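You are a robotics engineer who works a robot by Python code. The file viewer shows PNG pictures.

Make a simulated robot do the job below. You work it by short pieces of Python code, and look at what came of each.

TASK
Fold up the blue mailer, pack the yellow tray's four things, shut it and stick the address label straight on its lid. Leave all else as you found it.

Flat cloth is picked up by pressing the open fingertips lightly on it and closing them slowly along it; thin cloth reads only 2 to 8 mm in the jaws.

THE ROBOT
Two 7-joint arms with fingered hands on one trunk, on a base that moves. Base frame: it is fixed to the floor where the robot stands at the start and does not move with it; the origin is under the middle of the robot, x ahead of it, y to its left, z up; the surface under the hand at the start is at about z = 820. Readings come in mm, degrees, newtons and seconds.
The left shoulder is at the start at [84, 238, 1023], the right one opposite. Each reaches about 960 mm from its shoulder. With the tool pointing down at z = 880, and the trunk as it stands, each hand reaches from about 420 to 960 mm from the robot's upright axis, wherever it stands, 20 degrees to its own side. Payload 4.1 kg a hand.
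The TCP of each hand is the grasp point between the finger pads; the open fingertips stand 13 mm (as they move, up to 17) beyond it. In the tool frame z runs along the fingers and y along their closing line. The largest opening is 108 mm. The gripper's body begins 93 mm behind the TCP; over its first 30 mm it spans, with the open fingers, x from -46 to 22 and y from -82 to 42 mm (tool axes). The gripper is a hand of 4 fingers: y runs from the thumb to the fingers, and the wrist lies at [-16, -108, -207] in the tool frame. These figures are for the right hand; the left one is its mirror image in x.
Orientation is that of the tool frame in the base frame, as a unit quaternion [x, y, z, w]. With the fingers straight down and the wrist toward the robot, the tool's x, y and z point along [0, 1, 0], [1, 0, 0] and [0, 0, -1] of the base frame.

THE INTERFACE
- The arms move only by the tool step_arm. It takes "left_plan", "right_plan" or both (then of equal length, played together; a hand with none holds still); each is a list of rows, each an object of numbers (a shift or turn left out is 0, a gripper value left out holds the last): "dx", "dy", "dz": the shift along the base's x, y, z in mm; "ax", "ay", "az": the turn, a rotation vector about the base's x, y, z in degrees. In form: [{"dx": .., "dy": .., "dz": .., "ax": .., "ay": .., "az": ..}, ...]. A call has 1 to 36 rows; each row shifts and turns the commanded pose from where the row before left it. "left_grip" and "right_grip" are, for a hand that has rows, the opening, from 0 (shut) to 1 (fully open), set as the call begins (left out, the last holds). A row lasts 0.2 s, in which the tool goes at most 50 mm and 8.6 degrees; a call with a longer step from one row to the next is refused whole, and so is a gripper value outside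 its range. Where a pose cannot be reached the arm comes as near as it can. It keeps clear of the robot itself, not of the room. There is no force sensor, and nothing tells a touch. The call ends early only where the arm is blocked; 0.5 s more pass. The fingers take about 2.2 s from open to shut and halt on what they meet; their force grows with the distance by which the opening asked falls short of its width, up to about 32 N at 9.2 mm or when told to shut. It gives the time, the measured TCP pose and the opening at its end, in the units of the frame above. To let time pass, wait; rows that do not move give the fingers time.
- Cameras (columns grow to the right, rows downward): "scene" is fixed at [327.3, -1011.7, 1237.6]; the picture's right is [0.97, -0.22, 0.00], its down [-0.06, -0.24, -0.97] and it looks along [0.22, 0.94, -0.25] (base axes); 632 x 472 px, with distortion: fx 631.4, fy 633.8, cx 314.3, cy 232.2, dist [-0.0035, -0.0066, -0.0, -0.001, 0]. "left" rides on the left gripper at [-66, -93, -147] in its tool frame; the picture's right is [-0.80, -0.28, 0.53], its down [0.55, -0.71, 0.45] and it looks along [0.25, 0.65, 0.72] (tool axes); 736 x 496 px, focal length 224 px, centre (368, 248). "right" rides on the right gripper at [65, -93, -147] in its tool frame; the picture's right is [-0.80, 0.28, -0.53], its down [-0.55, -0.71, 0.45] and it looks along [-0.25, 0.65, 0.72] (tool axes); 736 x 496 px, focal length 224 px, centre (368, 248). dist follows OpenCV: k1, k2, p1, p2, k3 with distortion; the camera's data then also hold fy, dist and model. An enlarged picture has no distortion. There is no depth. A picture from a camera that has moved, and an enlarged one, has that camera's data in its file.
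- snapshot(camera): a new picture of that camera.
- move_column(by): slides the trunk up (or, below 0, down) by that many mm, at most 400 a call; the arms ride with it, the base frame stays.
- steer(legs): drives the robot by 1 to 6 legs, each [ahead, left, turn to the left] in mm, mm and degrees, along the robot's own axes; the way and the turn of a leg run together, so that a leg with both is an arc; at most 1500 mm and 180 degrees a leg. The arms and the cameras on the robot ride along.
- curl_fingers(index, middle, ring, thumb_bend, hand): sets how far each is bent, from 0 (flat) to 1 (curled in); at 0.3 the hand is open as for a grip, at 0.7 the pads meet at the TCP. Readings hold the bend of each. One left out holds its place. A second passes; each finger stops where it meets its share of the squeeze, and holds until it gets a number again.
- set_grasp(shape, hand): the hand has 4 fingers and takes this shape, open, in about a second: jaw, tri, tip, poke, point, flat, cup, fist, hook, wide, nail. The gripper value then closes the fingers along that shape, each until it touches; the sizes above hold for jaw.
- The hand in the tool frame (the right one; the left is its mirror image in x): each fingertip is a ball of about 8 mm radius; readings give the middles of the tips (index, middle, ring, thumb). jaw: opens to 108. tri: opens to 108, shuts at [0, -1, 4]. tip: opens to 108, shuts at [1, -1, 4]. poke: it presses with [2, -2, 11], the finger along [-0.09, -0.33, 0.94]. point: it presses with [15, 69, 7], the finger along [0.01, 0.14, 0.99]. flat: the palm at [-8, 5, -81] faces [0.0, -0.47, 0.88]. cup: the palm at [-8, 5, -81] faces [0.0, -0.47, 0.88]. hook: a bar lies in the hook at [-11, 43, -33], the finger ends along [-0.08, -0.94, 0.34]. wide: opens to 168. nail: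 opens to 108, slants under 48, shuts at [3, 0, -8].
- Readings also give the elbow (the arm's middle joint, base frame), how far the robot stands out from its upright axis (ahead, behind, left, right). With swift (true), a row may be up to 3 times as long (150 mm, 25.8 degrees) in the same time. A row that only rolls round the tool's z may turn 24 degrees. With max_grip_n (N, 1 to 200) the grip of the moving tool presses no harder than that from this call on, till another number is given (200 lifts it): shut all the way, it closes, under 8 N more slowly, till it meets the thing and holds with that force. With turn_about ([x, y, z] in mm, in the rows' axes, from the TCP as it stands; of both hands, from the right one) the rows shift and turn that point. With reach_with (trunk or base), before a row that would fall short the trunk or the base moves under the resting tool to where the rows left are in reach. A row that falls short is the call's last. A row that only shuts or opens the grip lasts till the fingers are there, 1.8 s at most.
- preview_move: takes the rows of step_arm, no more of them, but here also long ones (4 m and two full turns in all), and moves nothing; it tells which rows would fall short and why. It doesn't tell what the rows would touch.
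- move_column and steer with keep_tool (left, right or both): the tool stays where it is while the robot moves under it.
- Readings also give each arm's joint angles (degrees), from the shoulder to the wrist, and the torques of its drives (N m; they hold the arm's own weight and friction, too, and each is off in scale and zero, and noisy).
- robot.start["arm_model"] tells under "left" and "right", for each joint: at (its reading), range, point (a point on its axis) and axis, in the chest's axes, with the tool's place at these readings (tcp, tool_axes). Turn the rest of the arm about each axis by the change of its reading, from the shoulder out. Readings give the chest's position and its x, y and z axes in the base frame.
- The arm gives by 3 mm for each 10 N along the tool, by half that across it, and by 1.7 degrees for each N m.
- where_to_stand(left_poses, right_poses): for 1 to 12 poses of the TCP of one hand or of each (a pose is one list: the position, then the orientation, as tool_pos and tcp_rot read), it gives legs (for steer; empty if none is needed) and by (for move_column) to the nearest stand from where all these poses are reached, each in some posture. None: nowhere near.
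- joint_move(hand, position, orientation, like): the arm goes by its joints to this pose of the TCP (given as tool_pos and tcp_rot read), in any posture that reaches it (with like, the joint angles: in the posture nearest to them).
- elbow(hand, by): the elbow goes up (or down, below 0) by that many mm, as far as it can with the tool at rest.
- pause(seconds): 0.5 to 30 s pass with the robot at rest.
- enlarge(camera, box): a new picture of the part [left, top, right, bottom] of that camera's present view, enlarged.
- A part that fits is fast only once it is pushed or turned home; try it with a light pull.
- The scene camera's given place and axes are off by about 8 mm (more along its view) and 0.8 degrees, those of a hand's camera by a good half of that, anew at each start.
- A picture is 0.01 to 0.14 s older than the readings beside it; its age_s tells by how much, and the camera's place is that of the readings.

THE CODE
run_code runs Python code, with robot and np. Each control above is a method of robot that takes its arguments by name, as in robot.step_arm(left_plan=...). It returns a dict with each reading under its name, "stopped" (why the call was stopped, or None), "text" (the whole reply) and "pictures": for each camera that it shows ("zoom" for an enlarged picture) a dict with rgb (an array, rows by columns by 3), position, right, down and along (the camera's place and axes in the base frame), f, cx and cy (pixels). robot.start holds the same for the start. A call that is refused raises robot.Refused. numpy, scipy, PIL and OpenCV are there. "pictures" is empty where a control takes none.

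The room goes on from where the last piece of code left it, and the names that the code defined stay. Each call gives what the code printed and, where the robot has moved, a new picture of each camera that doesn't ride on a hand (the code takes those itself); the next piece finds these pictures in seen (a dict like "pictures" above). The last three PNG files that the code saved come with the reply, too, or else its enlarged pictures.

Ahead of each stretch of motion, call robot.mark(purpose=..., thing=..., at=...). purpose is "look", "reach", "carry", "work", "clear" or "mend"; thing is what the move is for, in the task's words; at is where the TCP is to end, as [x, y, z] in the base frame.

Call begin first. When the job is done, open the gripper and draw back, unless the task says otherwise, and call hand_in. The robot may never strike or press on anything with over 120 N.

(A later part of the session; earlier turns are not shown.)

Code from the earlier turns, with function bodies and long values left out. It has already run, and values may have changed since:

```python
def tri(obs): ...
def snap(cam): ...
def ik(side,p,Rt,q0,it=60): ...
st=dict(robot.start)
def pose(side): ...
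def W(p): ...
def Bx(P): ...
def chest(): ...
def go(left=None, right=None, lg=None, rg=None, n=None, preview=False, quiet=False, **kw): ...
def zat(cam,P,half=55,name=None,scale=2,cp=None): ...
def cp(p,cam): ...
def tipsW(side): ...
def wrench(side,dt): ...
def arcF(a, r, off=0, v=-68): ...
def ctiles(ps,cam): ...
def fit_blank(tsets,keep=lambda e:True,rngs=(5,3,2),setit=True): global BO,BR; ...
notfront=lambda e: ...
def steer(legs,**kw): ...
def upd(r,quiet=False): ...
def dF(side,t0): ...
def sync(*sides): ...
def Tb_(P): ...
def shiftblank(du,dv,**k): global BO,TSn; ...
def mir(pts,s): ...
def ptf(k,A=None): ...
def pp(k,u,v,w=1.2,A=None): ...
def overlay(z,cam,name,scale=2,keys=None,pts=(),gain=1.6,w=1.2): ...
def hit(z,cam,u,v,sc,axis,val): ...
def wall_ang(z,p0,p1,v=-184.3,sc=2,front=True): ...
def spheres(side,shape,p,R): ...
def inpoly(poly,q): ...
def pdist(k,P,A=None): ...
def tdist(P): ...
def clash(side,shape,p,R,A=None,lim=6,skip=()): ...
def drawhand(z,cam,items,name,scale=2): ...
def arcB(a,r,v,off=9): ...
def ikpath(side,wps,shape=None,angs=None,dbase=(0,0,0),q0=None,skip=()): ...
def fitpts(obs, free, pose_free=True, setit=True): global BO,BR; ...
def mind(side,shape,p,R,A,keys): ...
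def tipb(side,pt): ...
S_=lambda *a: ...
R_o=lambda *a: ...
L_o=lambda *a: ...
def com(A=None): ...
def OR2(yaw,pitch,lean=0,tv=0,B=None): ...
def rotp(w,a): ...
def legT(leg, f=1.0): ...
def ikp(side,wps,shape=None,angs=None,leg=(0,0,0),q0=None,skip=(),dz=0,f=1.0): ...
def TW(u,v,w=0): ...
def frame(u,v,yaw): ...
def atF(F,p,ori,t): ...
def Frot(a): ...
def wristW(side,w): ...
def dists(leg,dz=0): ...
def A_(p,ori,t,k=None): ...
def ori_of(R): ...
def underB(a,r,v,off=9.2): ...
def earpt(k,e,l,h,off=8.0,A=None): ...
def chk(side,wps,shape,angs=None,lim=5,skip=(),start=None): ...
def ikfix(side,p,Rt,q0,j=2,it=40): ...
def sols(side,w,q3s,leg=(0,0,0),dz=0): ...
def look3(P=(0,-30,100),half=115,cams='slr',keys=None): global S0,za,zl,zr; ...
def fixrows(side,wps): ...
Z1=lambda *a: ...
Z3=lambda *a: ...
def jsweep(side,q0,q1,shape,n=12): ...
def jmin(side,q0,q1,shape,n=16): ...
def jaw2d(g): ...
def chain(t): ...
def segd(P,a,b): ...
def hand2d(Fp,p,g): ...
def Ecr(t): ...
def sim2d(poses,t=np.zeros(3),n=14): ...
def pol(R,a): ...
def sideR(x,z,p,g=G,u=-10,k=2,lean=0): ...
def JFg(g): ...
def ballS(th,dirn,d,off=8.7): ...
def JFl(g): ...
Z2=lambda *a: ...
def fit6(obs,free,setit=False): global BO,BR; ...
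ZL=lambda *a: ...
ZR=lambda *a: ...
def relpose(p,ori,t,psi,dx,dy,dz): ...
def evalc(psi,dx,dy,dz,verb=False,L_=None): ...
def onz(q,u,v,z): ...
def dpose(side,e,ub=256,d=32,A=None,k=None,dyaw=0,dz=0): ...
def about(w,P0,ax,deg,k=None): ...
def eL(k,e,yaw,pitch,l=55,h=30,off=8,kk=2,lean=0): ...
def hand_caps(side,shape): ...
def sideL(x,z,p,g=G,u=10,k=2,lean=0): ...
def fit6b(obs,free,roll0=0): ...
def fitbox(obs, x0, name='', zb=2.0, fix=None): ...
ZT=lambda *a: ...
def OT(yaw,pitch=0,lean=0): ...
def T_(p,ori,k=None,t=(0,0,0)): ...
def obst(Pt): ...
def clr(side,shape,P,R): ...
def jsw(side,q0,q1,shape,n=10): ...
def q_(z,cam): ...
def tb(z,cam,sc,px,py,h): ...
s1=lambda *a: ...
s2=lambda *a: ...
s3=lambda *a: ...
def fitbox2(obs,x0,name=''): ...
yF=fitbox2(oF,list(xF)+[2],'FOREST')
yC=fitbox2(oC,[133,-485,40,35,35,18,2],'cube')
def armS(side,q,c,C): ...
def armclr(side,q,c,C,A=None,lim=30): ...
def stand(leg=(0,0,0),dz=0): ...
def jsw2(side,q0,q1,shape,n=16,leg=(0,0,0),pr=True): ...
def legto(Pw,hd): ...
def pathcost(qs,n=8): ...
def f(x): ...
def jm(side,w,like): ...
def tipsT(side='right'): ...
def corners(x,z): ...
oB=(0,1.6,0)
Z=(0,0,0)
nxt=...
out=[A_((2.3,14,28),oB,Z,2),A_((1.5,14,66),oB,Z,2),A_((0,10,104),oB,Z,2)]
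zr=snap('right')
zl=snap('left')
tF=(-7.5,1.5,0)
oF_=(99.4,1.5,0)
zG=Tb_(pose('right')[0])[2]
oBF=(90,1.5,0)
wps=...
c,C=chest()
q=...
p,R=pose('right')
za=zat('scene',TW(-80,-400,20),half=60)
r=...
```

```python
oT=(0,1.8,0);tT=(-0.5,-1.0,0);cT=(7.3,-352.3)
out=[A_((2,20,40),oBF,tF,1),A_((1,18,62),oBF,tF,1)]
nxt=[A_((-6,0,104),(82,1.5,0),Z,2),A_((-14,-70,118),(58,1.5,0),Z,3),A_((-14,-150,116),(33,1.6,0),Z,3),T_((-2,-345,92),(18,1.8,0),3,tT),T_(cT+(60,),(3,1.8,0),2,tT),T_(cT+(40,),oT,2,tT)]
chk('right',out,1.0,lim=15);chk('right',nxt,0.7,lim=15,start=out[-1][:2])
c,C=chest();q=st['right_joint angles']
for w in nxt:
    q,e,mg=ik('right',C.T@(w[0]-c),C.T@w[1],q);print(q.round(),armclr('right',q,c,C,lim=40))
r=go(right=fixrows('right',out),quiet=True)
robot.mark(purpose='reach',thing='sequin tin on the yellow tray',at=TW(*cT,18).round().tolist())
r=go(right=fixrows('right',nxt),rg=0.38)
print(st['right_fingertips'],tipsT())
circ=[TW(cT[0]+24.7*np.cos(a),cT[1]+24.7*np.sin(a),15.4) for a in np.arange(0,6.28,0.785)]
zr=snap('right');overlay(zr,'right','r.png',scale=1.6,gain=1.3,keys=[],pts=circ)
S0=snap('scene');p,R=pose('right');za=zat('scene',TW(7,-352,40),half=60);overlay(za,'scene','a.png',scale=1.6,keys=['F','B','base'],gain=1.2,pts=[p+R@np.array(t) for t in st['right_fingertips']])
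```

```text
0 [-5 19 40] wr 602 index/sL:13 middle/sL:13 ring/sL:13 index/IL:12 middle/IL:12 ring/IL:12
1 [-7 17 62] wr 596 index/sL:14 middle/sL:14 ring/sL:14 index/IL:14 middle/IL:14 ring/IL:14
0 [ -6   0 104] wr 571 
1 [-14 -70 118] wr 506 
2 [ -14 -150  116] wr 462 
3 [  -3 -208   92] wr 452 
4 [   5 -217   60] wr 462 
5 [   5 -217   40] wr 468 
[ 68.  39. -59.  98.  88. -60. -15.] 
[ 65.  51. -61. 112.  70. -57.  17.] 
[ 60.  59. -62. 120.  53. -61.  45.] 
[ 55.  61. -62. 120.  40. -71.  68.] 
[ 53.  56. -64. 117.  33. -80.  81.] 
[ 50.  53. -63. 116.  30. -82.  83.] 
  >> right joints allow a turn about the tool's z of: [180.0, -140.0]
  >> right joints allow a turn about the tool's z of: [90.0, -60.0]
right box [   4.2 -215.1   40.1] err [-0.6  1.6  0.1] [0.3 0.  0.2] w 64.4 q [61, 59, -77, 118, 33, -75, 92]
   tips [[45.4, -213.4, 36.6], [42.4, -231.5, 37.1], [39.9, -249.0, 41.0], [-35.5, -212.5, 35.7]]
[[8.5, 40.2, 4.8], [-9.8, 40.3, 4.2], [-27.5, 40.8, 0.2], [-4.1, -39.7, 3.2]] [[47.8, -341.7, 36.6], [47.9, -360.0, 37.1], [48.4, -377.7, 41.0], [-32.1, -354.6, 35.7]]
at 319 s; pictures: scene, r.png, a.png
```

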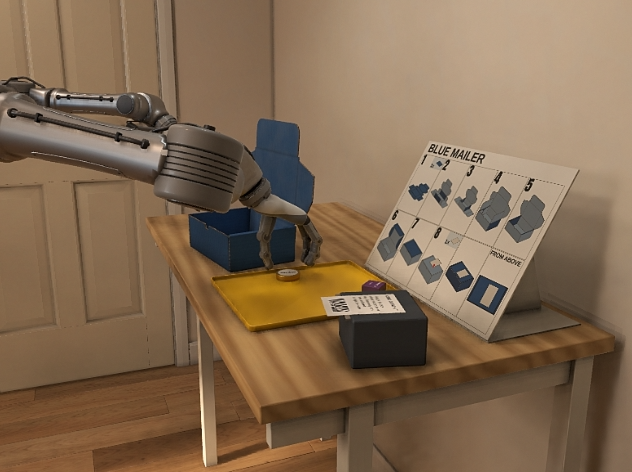

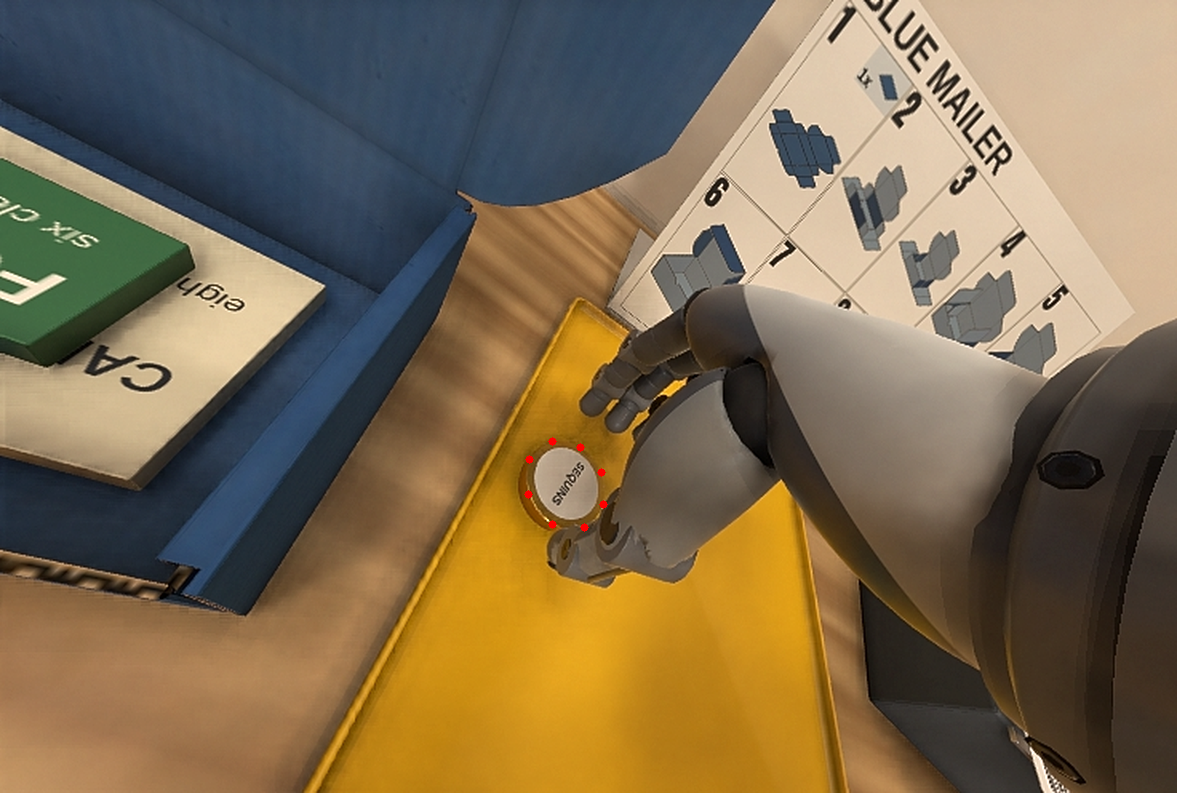

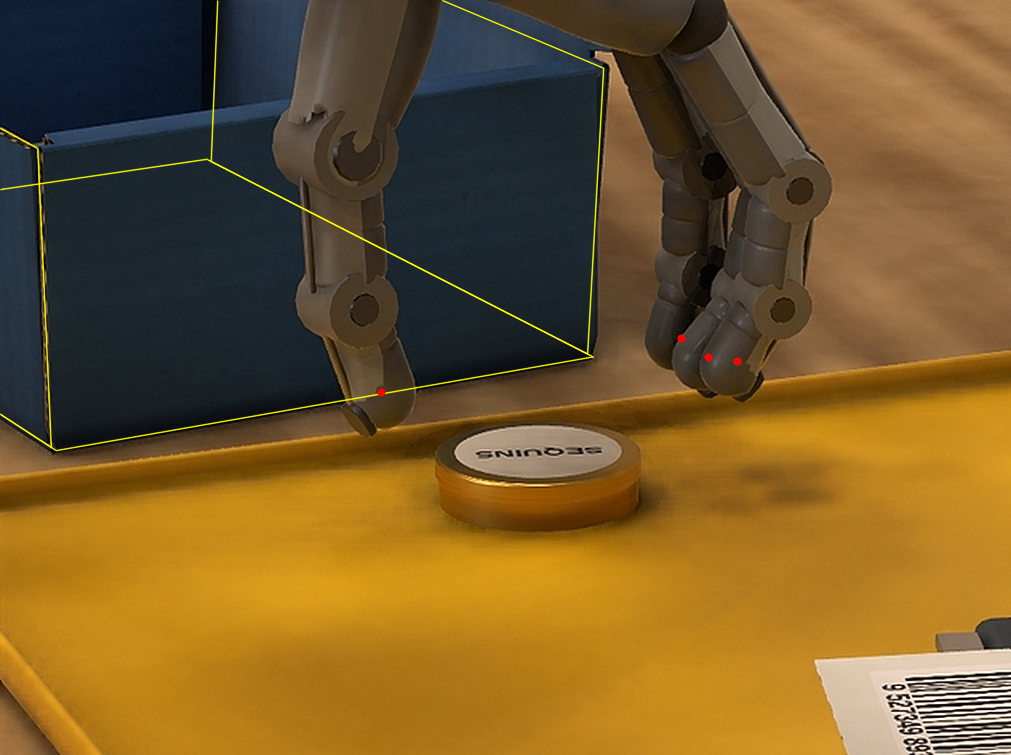

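```python
oT=(0,1.3,0)
r=go(right=[T_(cT+(27,),oT,2,tT),T_(cT+(16.3,),oT,2,tT)],quiet=True)
print(tipsT())
r=go(right=[T_(cT+(16.3,),oT,1,tT)],rg=0.23,max_grip_n=8)
print(st['right_fingertips'],tipsT())
zG=Tb_(pose('right')[0])[2]
S0=snap('scene');p,R=pose('right');za=zat('scene',TW(7,-352,30),half=53);overlay(za,'scene','a.png',scale=1.5,keys=[],gain=1.2,pts=[p+R@np.array(t) for t in st['right_fingertips']])
# where the things in the box are
for nm,px,py,h in[('FOREST back-right',188,246,25.4),('FOREST front-right',27,347,25.4),('pack back-right',325,286,13.3),('pack front-right',135,472,13.3)]: print(nm,Bx(onz(zr,px/1.6,py/1.6,820.5+h)).round(1))
```

```text
>> right joints allow a turn about the tool's z of: [90.0, -60.0]
[[48.4, -342.3, 13.1], [48.5, -360.6, 13.7], [49.0, -378.3, 17.7], [-30.8, -355.0, 13.6]]
  >> right joints allow a turn about the tool's z of: [90.0, -60.0]
right box [   4.7 -216.    17.2] err [-0.1  0.7  0.9] [-0.1  0.3  0.2] w 43.2 q [60, 57, -78, 116, 31, -74, 92]
   tips [[34.5, -212.2, 14.0], [32.5, -229.6, 13.9], [23.6, -246.1, 16.5], [-25.2, -213.0, 14.8]]
[[8.7, 28.7, 3.7], [-8.8, 29.7, 3.9], [-26.5, 23.7, 1.2], [-2.0, -30.0, 1.9]] [[36.8, -342.4, 14.0], [37.9, -359.9, 13.9], [31.9, -377.6, 16.5], [-21.9, -353.3, 14.8]]
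FOREST back-right [ 35.2 -25.7  25.4]
FOREST front-right [-24.  -25.9  25.4]
pack back-right [ 57.4 -64.5  13.3]
pack front-right [-46.6 -64.1  13.3]
at 321 s; pictures: scene, a.png
```

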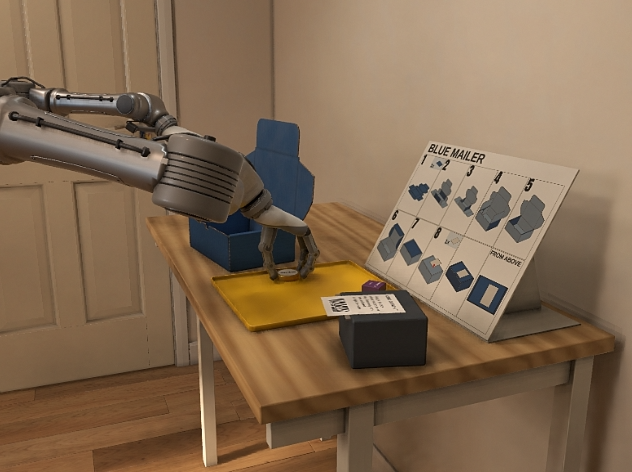

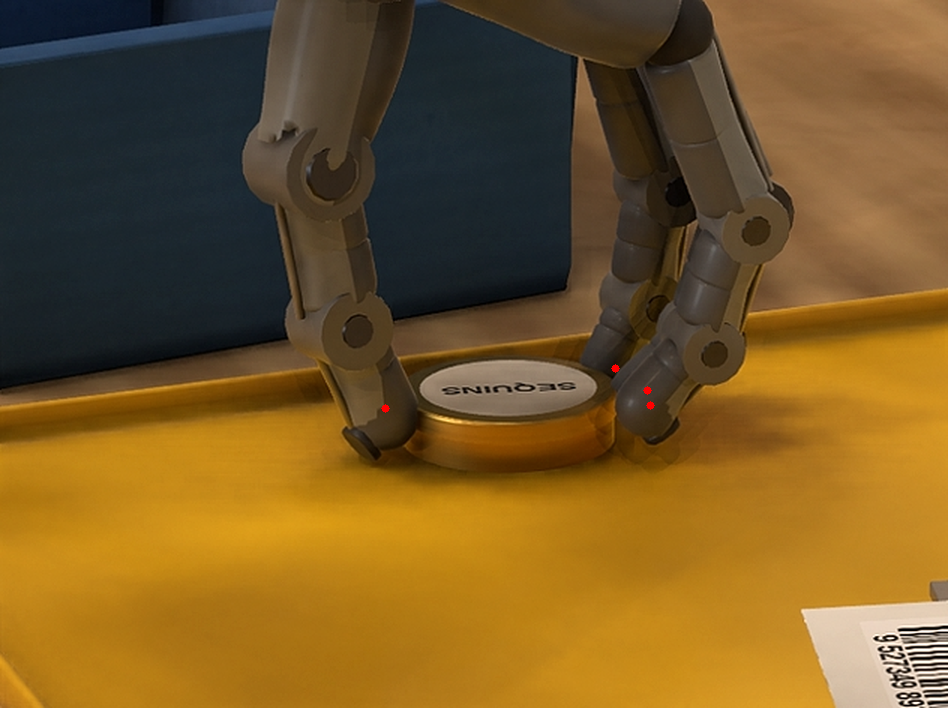

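```python
oBT=(0,1.3,0)
wps=[T_(cT+(24,),oT,2,tT),T_((cT[0]-2,cT[1]+2,64),(2,1.3,0),2,tT),A_((0,-180,106),(-5,1.3,0),tT,2),A_((0,-110,114),(-2,1.3,0),tT,2),A_((2,-25,110),oBT,tT,2),A_((4,18,92),oBT,tT,2),A_((4,24,54),oBT,tT,2),A_((4,24,zG+21.2),oBT,tT,3)]
chk('right',wps,0.45,lim=15)
robot.mark(purpose='carry',thing='sequin tin into the blue mailer',at=wps[-1][0].round().tolist())
r=go(right=fixrows('right',wps))
print(st['right_fingertips'])
if not r['stopped'] and st['right_gripper_width']>41:
    robot.mark(purpose='clear',thing='sequin tin in the blue mailer',at=W((0,15,105)).round().tolist())
    r=go(right=[wps[-1][:2]+(1,)],rg=0.38,max_grip_n=12)
    print(st['right_fingertips'])
look3((0,0,60),half=100,cams='lr',keys=['F','B','base'])
```

```text
0 [   5 -217   24] wr 473 index/table:6 middle/table:6 ring/table:10 thumb/table:6
1 [   3 -214   64] wr 461 
2 [   1 -180  106] wr 454 
3 [   1 -110  114] wr 466 
4 [  3 -25 110] wr 495 
5 [ 5 18 92] wr 517 
6 [ 5 24 54] wr 527 index/lid:14 middle/lid:14 ring/lid:14
7 [ 5 24 38] wr 530 index/lid:13 middle/lid:13 ring/lid:13 index/B:13 middle/B:13 ring/B:14
  >> right joints allow a turn about the tool's z of: [100.0, -70.0]
right box [ 4.4 25.6 39.7] err [-0.6  1.1  1.3] [0.1 0.2 0. ] w 44.2 q [72, 29, -82, 103, 35, -82, 95]
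   tips [[33.1, 34.3, 36.6], [32.4, 15.9, 35.6], [28.1, -0.9, 38.9], [-25.6, 23.6, 37.2]]
[[8.7, 28.7, 3.7], [-9.7, 28.0, 4.6], [-26.5, 23.7, 1.2], [-2.0, -30.0, 1.9]]
  >> right joints allow a turn about the tool's z of: [100.0, -70.0]
right box [ 5.3 25.6 39. ] err [0.3 1.1 0.6] [-0.   0.2  0. ] w 64.2 q [72, 29, -82, 103, 35, -82, 95]
   tips [[45.6, 33.7, 35.4], [44.6, 16.3, 35.1], [45.9, -1.5, 38.3], [-34.8, 21.4, 35.2]]
[[8.1, 40.2, 4.4], [-9.3, 39.2, 4.7], [-27.1, 40.6, 1.5], [-4.2, -40.2, 3.0]]
at 327 s; pictures: scene, r.png, l.png
```

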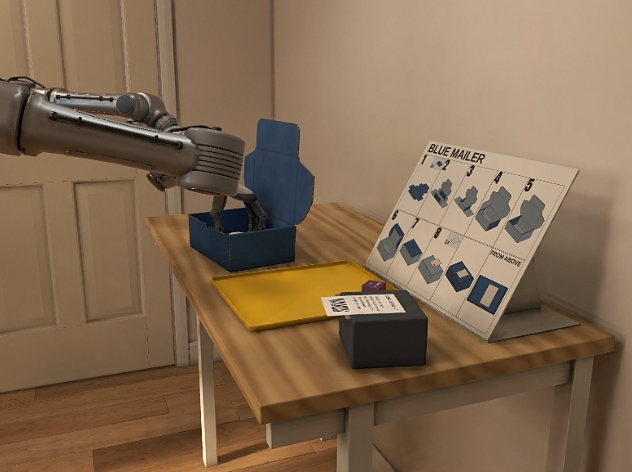

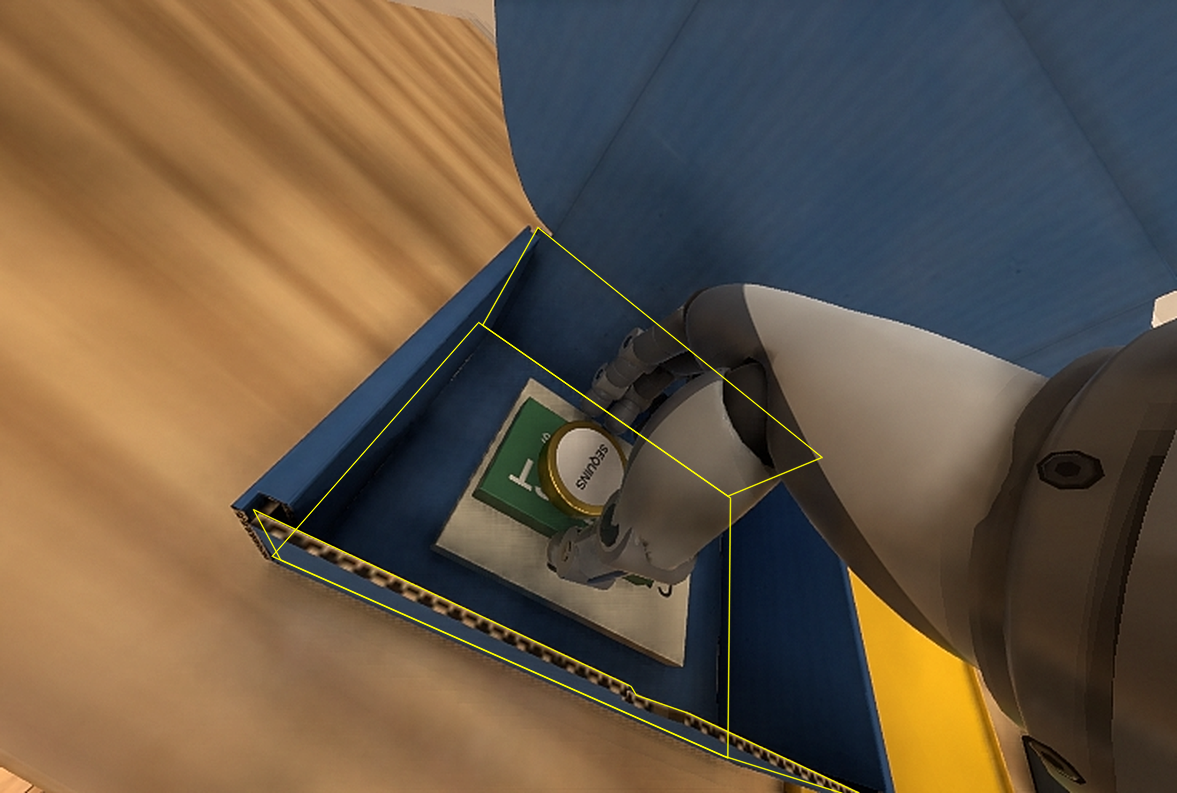

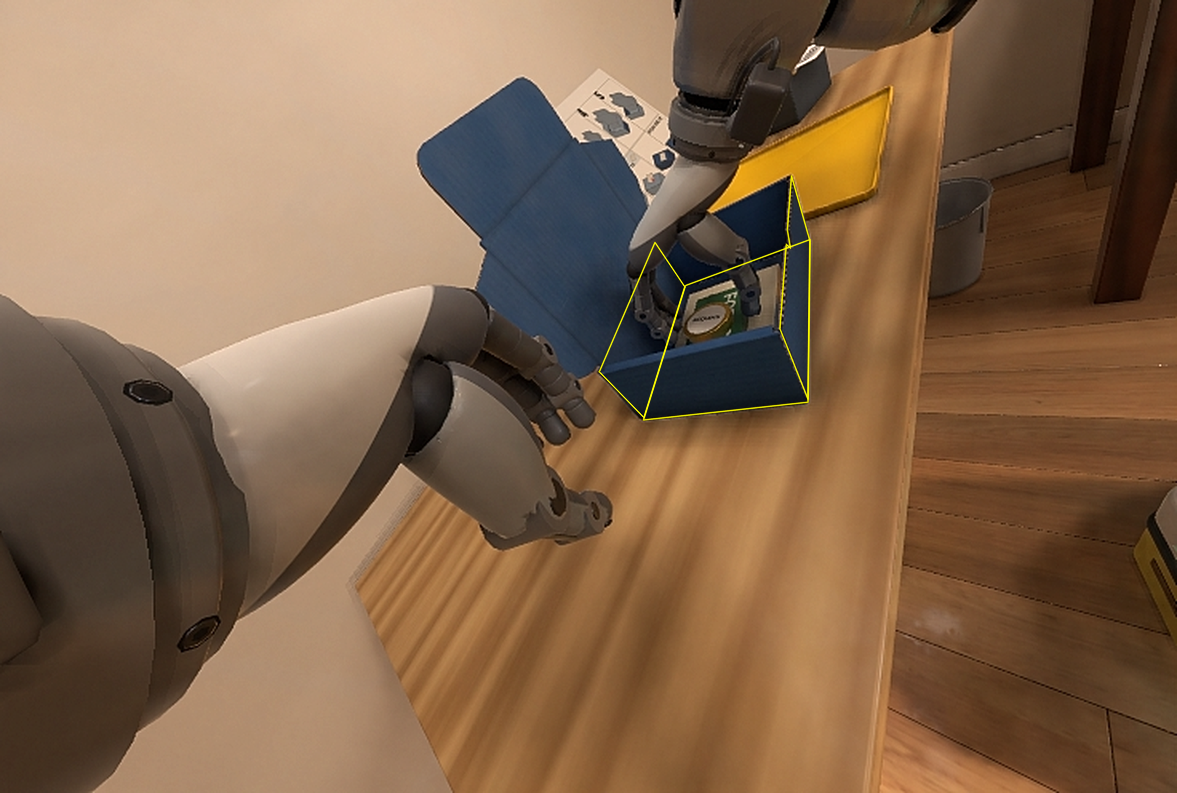

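```python
oC=(40.4,0,0)
wps=[A_((4,24,56),oBT,tT,1),A_((2,16,100),oBT,tT,2),A_((-4,-50,118),(3,1,0),Z,2),A_((-4,-140,122),(10,1,0),Z,2),A_((10,-225,122),(18,0,0),Z,2),A_((50,-310,116),(26,0,0),Z,3),T_((112,-485,104),oC,2)]
chk('right',wps,0.62,lim=20)
c,C=chest();q=st['right_joint angles']
for w in wps+[T_((130.5,-481.6,18),oC)]:
    q,e,mg=ik('right',C.T@(w[0]-c),C.T@w[1],q);dd=clr('right',1.0,w[0],w[1]);print(q.round(),armclr('right',q,c,C,lim=40),round(dd['card']),round(dd['disp']))
robot.mark(purpose='reach',thing='ink cube on the yellow tray',at=TW(131,-482,18).round().tolist())
r=go(right=fixrows('right',wps))
r=upd(robot.set_grasp(shape='tip',hand='right'));print(st['right_fingertips'],tipsT())
zr=snap('right');overlay(zr,'right','r.png',scale=1.6,gain=1.3,keys=[],pts=corners(yC,18.8))
S0=snap('scene');p,R=pose('right');za=zat('scene',TW(120,-480,90),half=90);overlay(za,'scene','a.png',scale=1.6,keys=[],gain=1.2,pts=[p+R@np.array(t) for t in st['right_fingertips']])
```

```text
0 [ 5 24 56] wr 527 index/B:10 middle/B:10 ring/B:12 index/lid:9 middle/lid:9 ring/lid:10
1 [  3  16 100] wr 514 index/B:14 middle/B:14 ring/B:15 index/lid:11 middle/lid:11 ring/lid:12
2 [ -4 -50 118] wr 478 index/lid:16 middle/lid:16 ring/lid:16
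3 [  -4 -140  122] wr 455 
4 [  10 -225  122] wr 476 ring/dR:18 middle/dR:18 index/dR:20
5 [  50 -310  116] wr 539 
6 [  84 -366  104] wr 597 
[ 70.  28. -77. 103.  34. -86.  91.]  240 475
[ 76.  32. -78. 107.  41. -86.  93.]  247 477
[ 74.  43. -76. 116.  43. -83.  88.]  208 419
[ 67.  56. -70. 120.  44. -74.  74.]  163 327
[ 61.  65. -63. 117.  53. -62.  54.]  132 235
[ 57.  68. -57. 105.  69. -54.  26.]  83 152
[ 55.  65. -50.  91.  79. -56.   4.]  40 112
[ 49.  56. -46.  82.  73. -53.  -2.]  -9 102
  >> right joints allow a turn about the tool's z of: [170.0, -70.0]
right box [  83.5 -363.3  103.3] err [-0.8  2.3 -0.7] [ 0.2  0.1 -0. ] w 63.7 q [69, 71, -73, 93, 87, -43, 7]
   tips [[114.0, -335.8, 99.0], [122.0, -351.3, 98.6], [132.4, -365.3, 102.3], [51.1, -387.3, 100.3]]
[[0.1, 60.9, 2.9], [-8.6, -2.8, -45.7], [-26.9, -9.6, -53.6], [-7.4, -61.8, 2.1]] [[158.1, -444.1, 99.8], [115.3, -492.2, 148.4], [122.0, -510.5, 156.2], [69.4, -529.3, 100.5]]
at 332 s; pictures: scene, r.png, a.png
```

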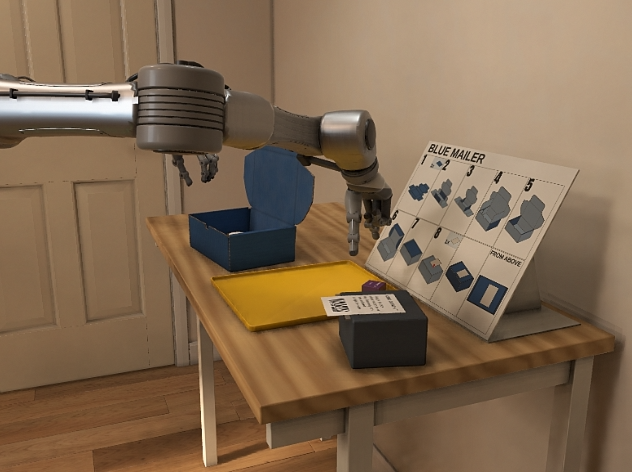

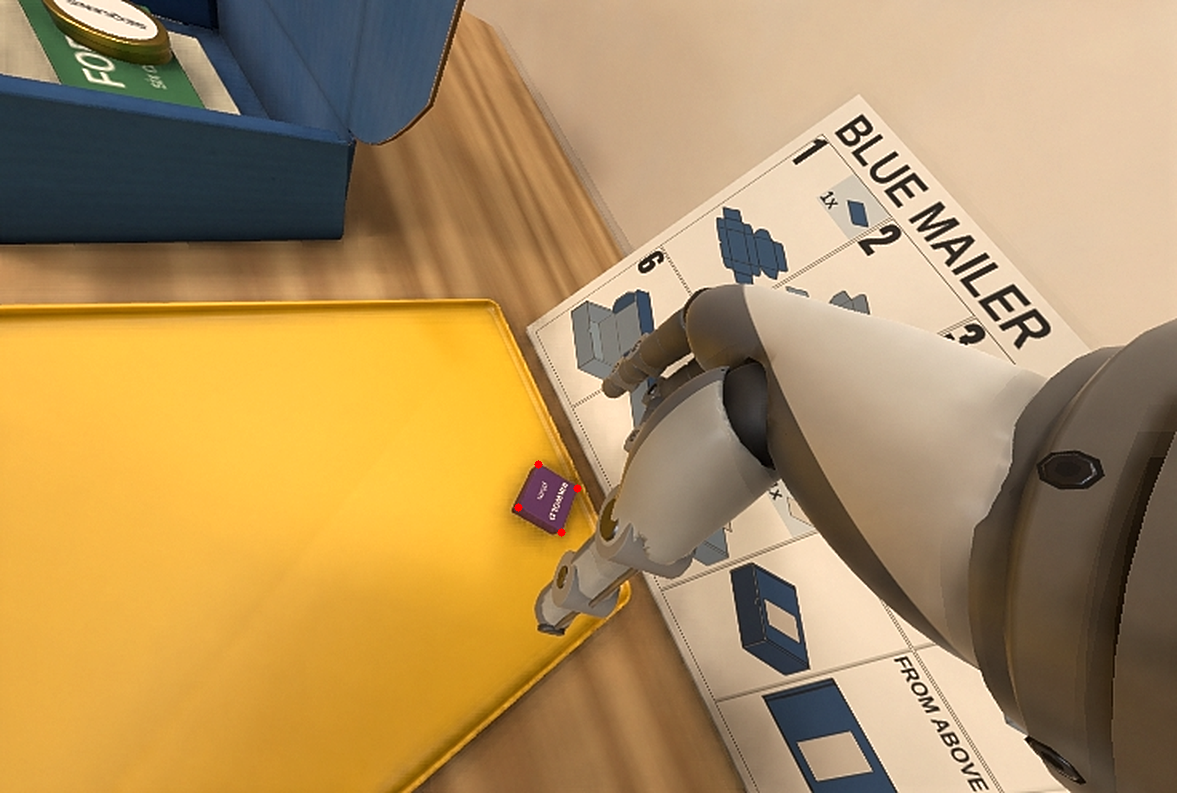

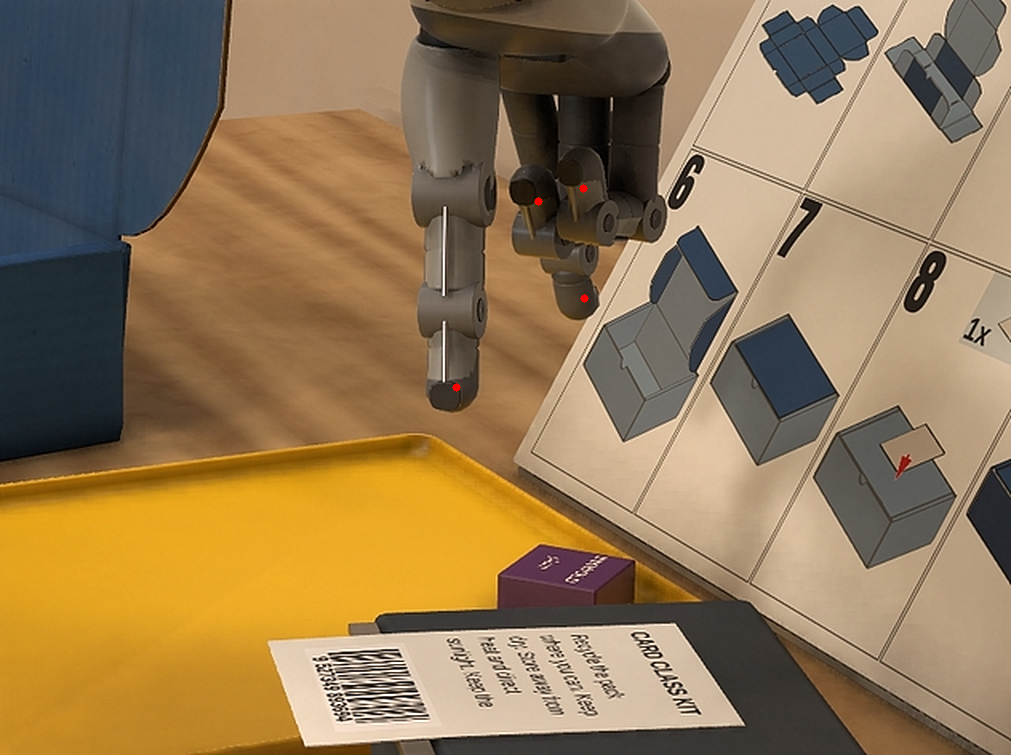

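```python
X,e=tri([(cp(za,'scene'),517/1.6,465/1.6),(zr,527/1.6,329/1.6)]);print('card corner',Tb_(X).round(1),e)
print('card bottom edge',[Tb_(onz(zr,px/1.6,py/1.6,X[2])).round() for px,py in[(527,329),(600,495),(700,690)]])
zc=zat('right',TW(140,-480,15),half=45,cp=zr)
overlay(zc,'right','a.png',scale=1.6,keys=[],gain=1.1,pts=corners(yC,18.8)+[TW(u,v,12) for u in(160,165) for v in(-440,-460,-500)])
tC=(-5.5,2.0,0);cC=(yC[0],yC[1])
r=go(right=fixrows('right',[T_((122,-487,80),oC,4),T_(cC+(56,),oC,3,tC),T_(cC+(38,),oC,2,tC)]),rg=0.42,max_grip_n=12)
print(st['right_fingertips'],tipsT())
zr=snap('right');zc=zat('right',TW(140,-480,25),half=60,cp=zr);p,R=pose('right');tp=[p+R@np.array(t) for t in st['right_fingertips']]
overlay(zc,'right','r.png',scale=1.6,gain=1.2,keys=[],pts=corners(yC,18.8)+[tp[0],tp[3]])
S0=snap('scene');za=zat('scene',TW(135,-480,45),half=53);overlay(za,'scene','b.png',scale=1.6,keys=[],gain=1.2,pts=tp)
```

```text
card corner [ 190.4 -332.4    3.3] [array([ 1.1, -0.6]), array([-0.4,  0.1])]
card bottom edge [array([ 191., -332.,    3.]), array([ 188., -500.,    3.]), array([ 197., -660.,    3.])]
  >> right joints allow a turn about the tool's z of: [150.0, -60.0]
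right box [ 101.2 -365.6   36.4] err [ 0.1  0.3 -1.6] [ 0.1  0.2 -0. ] w 43.9 q [64, 65, -74, 85, 86, -38, 4]
   tips [[123.0, -350.9, 33.8], [103.2, -375.5, 88.1], [108.1, -393.0, 96.9], [77.6, -382.2, 33.3]]
[[1.6, 26.3, 2.6], [-9.3, -3.4, -51.7], [-26.8, -8.1, -60.6], [-2.3, -28.8, 3.1]] [[147.7, -463.9, 33.8], [132.3, -491.6, 88.1], [140.1, -508.0, 96.9], [108.2, -502.6, 33.3]]
at 337 s; pictures: scene, a.png, r.png, b.png
```

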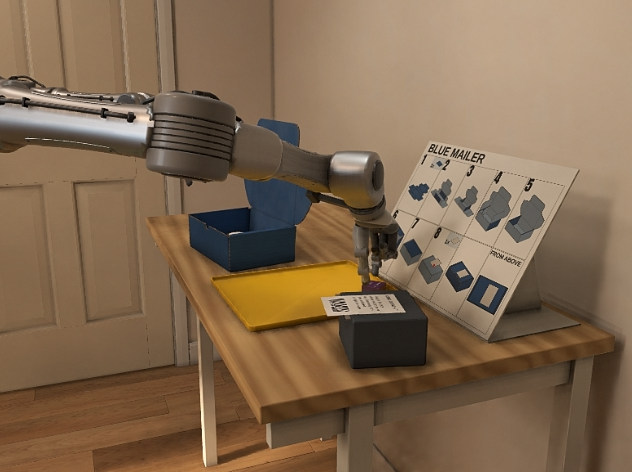

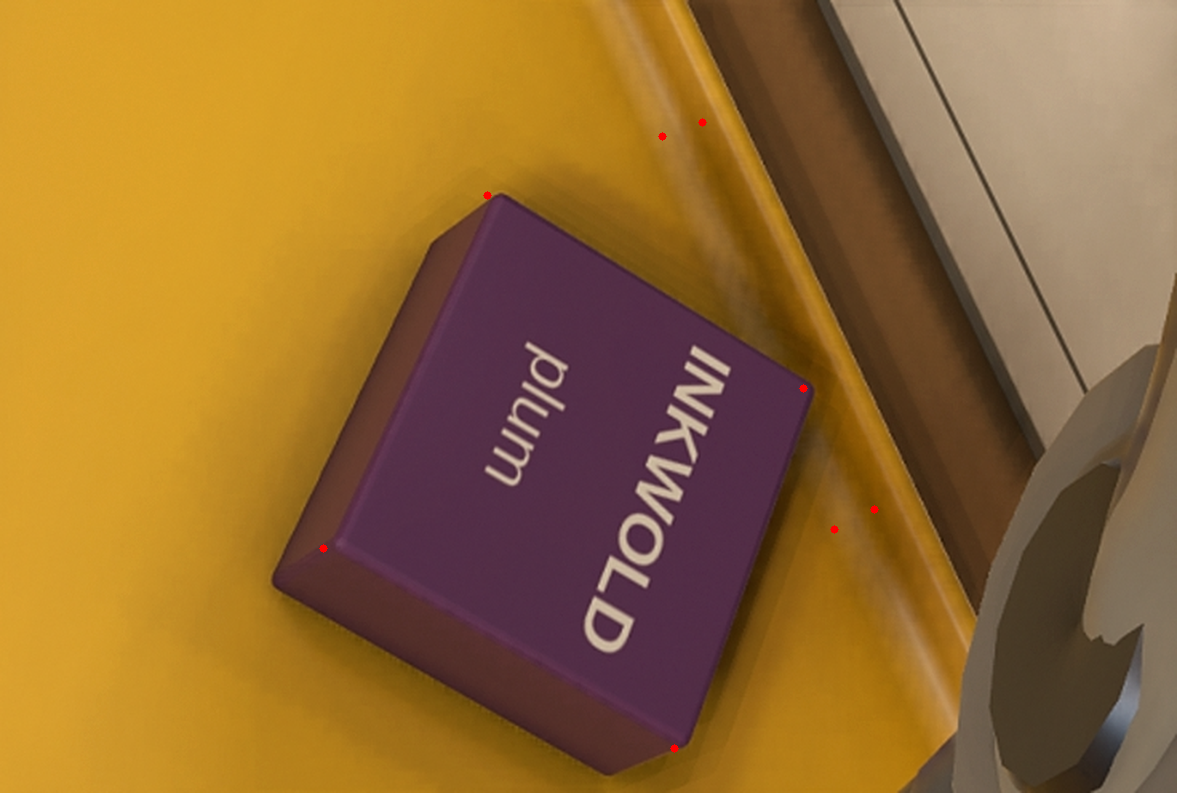

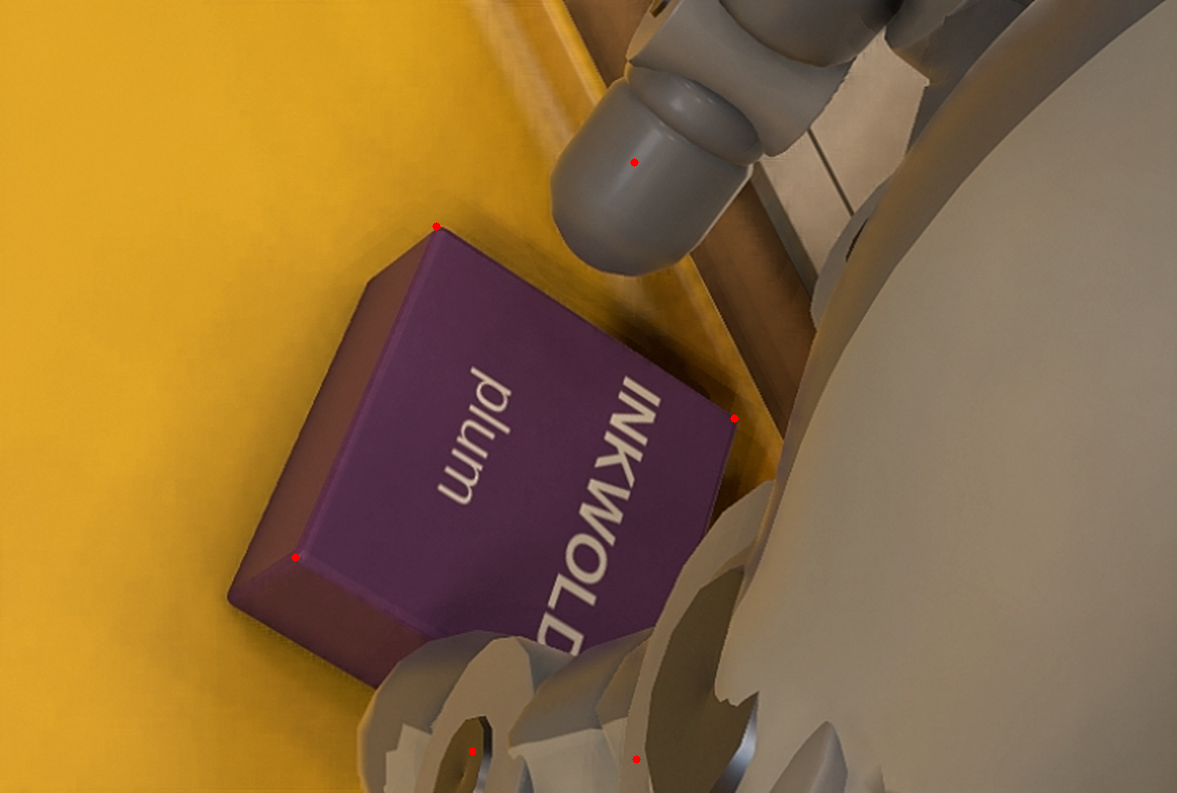

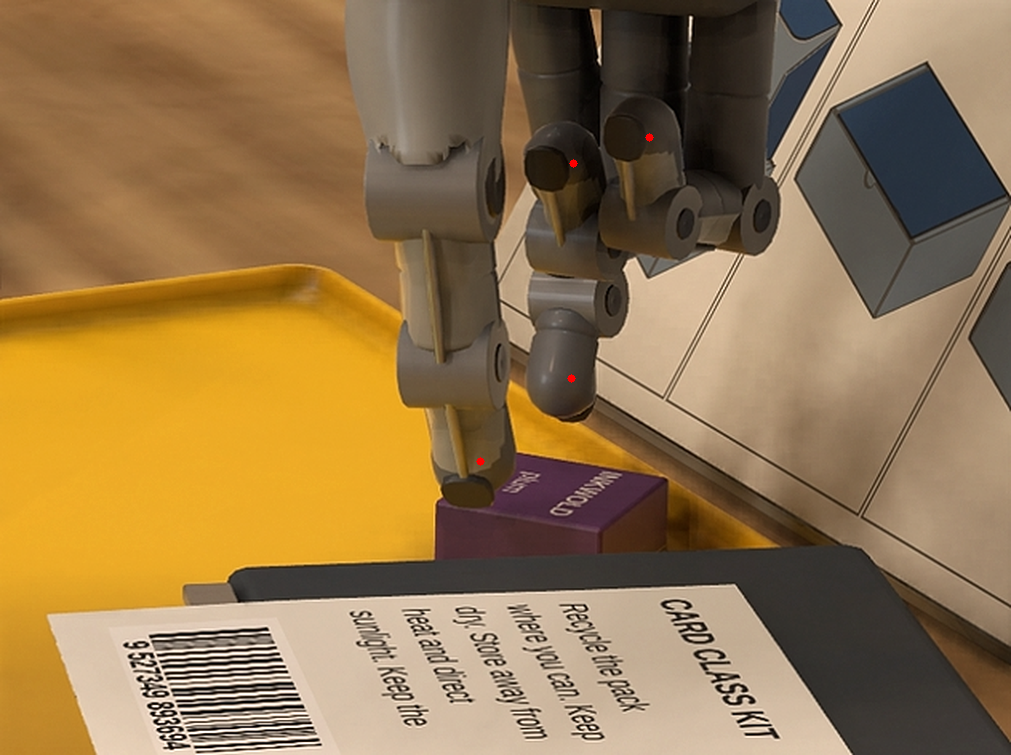

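```python
tC=(-3.5,-1.8,0)
r=go(right=[T_(cC+(34,),oC,2,tC),T_(cC+(26,),oC,2,tC),T_(cC+(18.3,),oC,2,tC)],rg=0.49)
print(st['right_fingertips'],tipsT())
r=go(right=[T_(cC+(18.3,),oC,1,tC)],rg=0.2,max_grip_n=7)
print(st['right_fingertips'],tipsT());zG=Tb_(pose('right')[0])[2]
zr=snap('right');zc=zat('right',TW(140,-480,25),half=60,cp=zr);p,R=pose('right');tp=[p+R@np.array(t) for t in st['right_fingertips']]
overlay(zc,'right','r.png',scale=1.3,gain=1.2,keys=[],pts=corners(yC,18.8)+[tp[0],tp[3]])
S0=snap('scene');za=zat('scene',TW(135,-480,35),half=53);overlay(za,'scene','b.png',scale=1.4,keys=[],gain=1.2,pts=tp)
```

```text
>> right joints allow a turn about the tool's z of: [150.0, -50.0]
right box [ 105.9 -367.    17.1] err [ 0.5 -1.3 -1.2] [ 0.1  0.2 -0. ] w 51.9 q [63, 64, -74, 83, 85, -37, 3]
   tips [[136.5, -349.9, 13.2], [107.3, -377.7, 67.8], [112.4, -394.4, 77.5], [78.0, -386.6, 14.6]]
[[-0.8, 35.0, 3.8], [-9.7, -4.3, -50.7], [-26.6, -8.4, -60.5], [-2.6, -34.0, 2.5]] [[160.7, -460.7, 13.2], [136.7, -493.1, 67.8], [144.6, -508.6, 77.5], [109.3, -506.8, 14.6]]
  >> right joints allow a turn about the tool's z of: [150.0, -50.0]
right box [ 105.9 -366.9   17.2] err [ 0.4 -1.1 -1.1] [ 0.2  0.1 -0. ] w 35.9 q [63, 64, -74, 83, 85, -37, 3]
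   tips [[125.3, -355.4, 12.6], [107.6, -377.1, 74.4], [113.5, -394.1, 82.4], [86.6, -380.6, 15.4]]
[[0.0, 22.6, 4.6], [-9.4, -3.6, -57.2], [-27.0, -7.2, -65.3], [-2.0, -23.6, 1.8]] [[150.7, -468.0, 12.6], [136.9, -492.4, 74.4], [145.6, -508.1, 82.4], [116.8, -499.5, 15.4]]
at 340 s; pictures: scene, r.png, b.png
```

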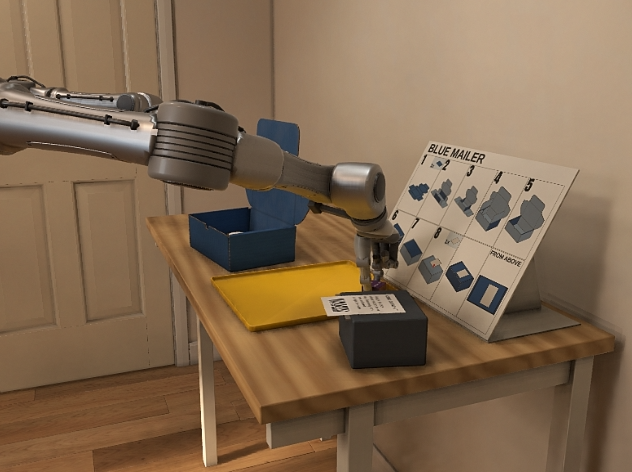

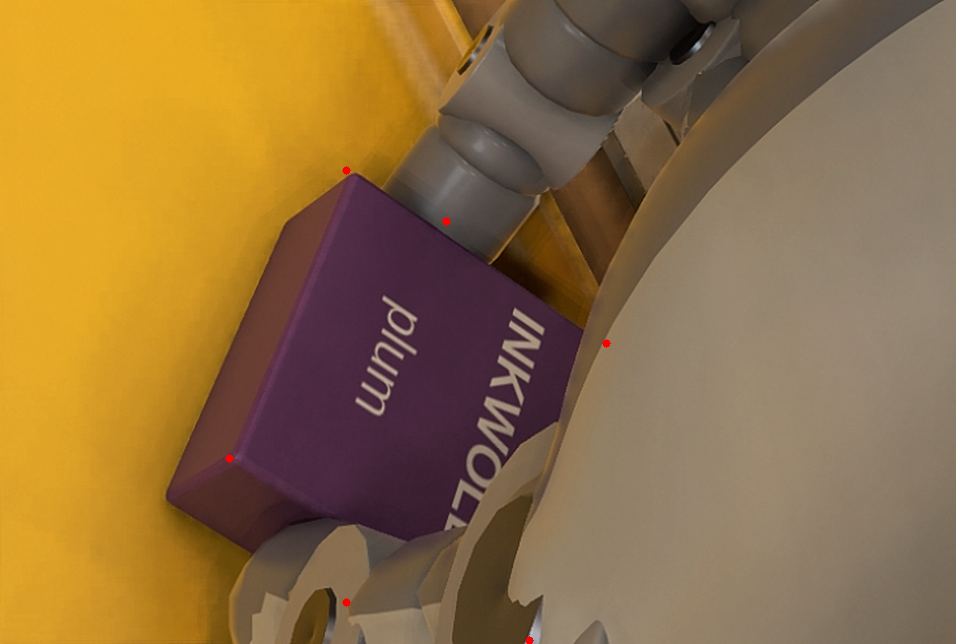

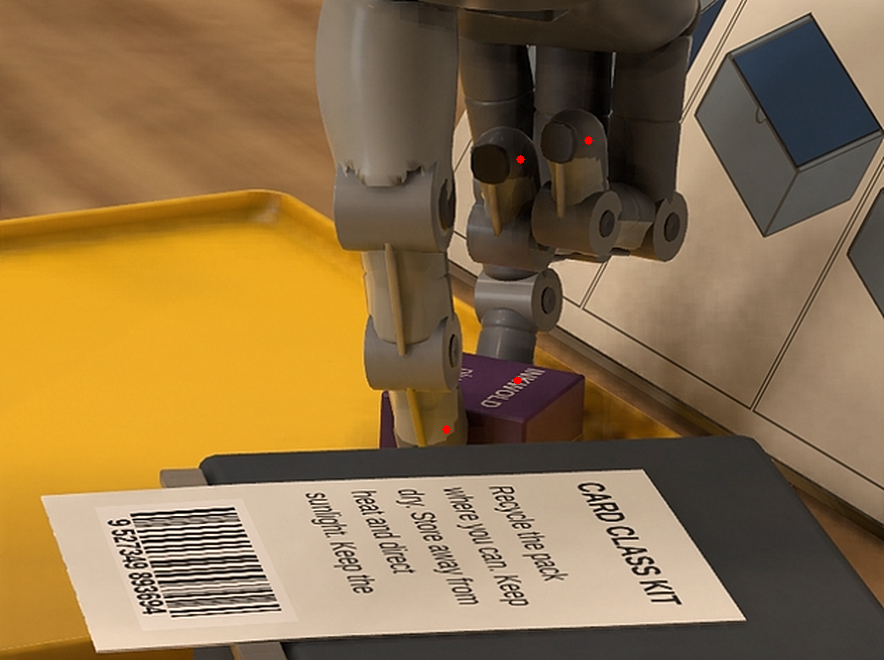

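```python
tC=(-3.5,-0.5,0);oBC=(0,0,0)
wps=[T_((cC[0]-1,cC[1],27),oC,2,tC),T_((cC[0]-12,cC[1]+4,66),oC,2,tC),A_((50,-310,104),(24,0,0),tC,2),A_((8,-225,114),(14,0,0),tC,2),A_((0,-135,114),(4,0,0),tC,2),A_((1,-64,106),oBC,tC,2),A_((2,-51,74),oBC,tC,2),A_((2,-50,42),oBC,tC,2),A_((2,-50,zG+9.0),oBC,tC,2)]
chk('right',wps,0.35,lim=12)
robot.mark(purpose='carry',thing='ink cube into the blue mailer',at=wps[-1][0].round().tolist())
r=go(right=fixrows('right',wps))
print(st['right_fingertips'])
if not r['stopped'] and st['right_gripper_width']>28:
    robot.mark(purpose='clear',thing='ink cube in the blue mailer',at=W((0,-45,105)).round().tolist())
    r=go(right=[wps[-1][:2]+(1,)],rg=0.48,max_grip_n=12)
    print(st['right_fingertips'])
look3((0,0,130),half=140,cams='slr',keys=['F','B','base','lid','T','dL','dR'])
```

```text
0 [ 103 -366   27] wr 627 index/table:8 middle/table:8 ring/table:12 thumb/table:10
1 [  93 -360   66] wr 608 
2 [  49 -307  104] wr 536 
3 [   8 -221  114] wr 470 
4 [   0 -131  114] wr 464 
5 [  2 -60 106] wr 486 
6 [  3 -47  74] wr 496 
7 [  2 -47  42] wr 503 
8 [  2 -47  26] wr 507 index/base:9 middle/base:9 thumb/base:11 index/table:11 middle/table:11
  >> right joints allow a turn about the tool's z of: [100.0, -70.0]
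right box [  0.7 -44.7  29.9] err [-1.8  1.8  3.7] [-0.2 -0.3  0.1] w 34.4 q [69, 38, -82, 109, 35, -79, 93]
   tips [[22.7, -42.9, 26.3], [-1.0, -52.9, 92.2], [-4.7, -71.4, 101.1], [-24.1, -47.1, 27.1]]
[[1.8, 22.0, 3.7], [-8.4, -1.4, -62.3], [-26.9, -5.1, -71.1], [-2.3, -24.8, 2.7]]
  >> right joints allow a turn about the tool's z of: [100.0, -70.0]
right box [  1.1 -43.4  27.4] err [-1.4  3.1  1.2] [-0.3 -0.   0.1] w 57.3 q [68, 38, -82, 109, 34, -79, 93]
   tips [[35.4, -43.5, 23.8], [-2.4, -52.1, 79.9], [-7.0, -70.1, 87.5], [-32.5, -46.6, 24.6]]
[[-0.2, 34.3, 3.6], [-8.9, -3.5, -52.5], [-27.0, -8.1, -60.0], [-3.1, -33.6, 2.8]]
at 346 s; pictures: scene, a.png, r.png, l.png
```

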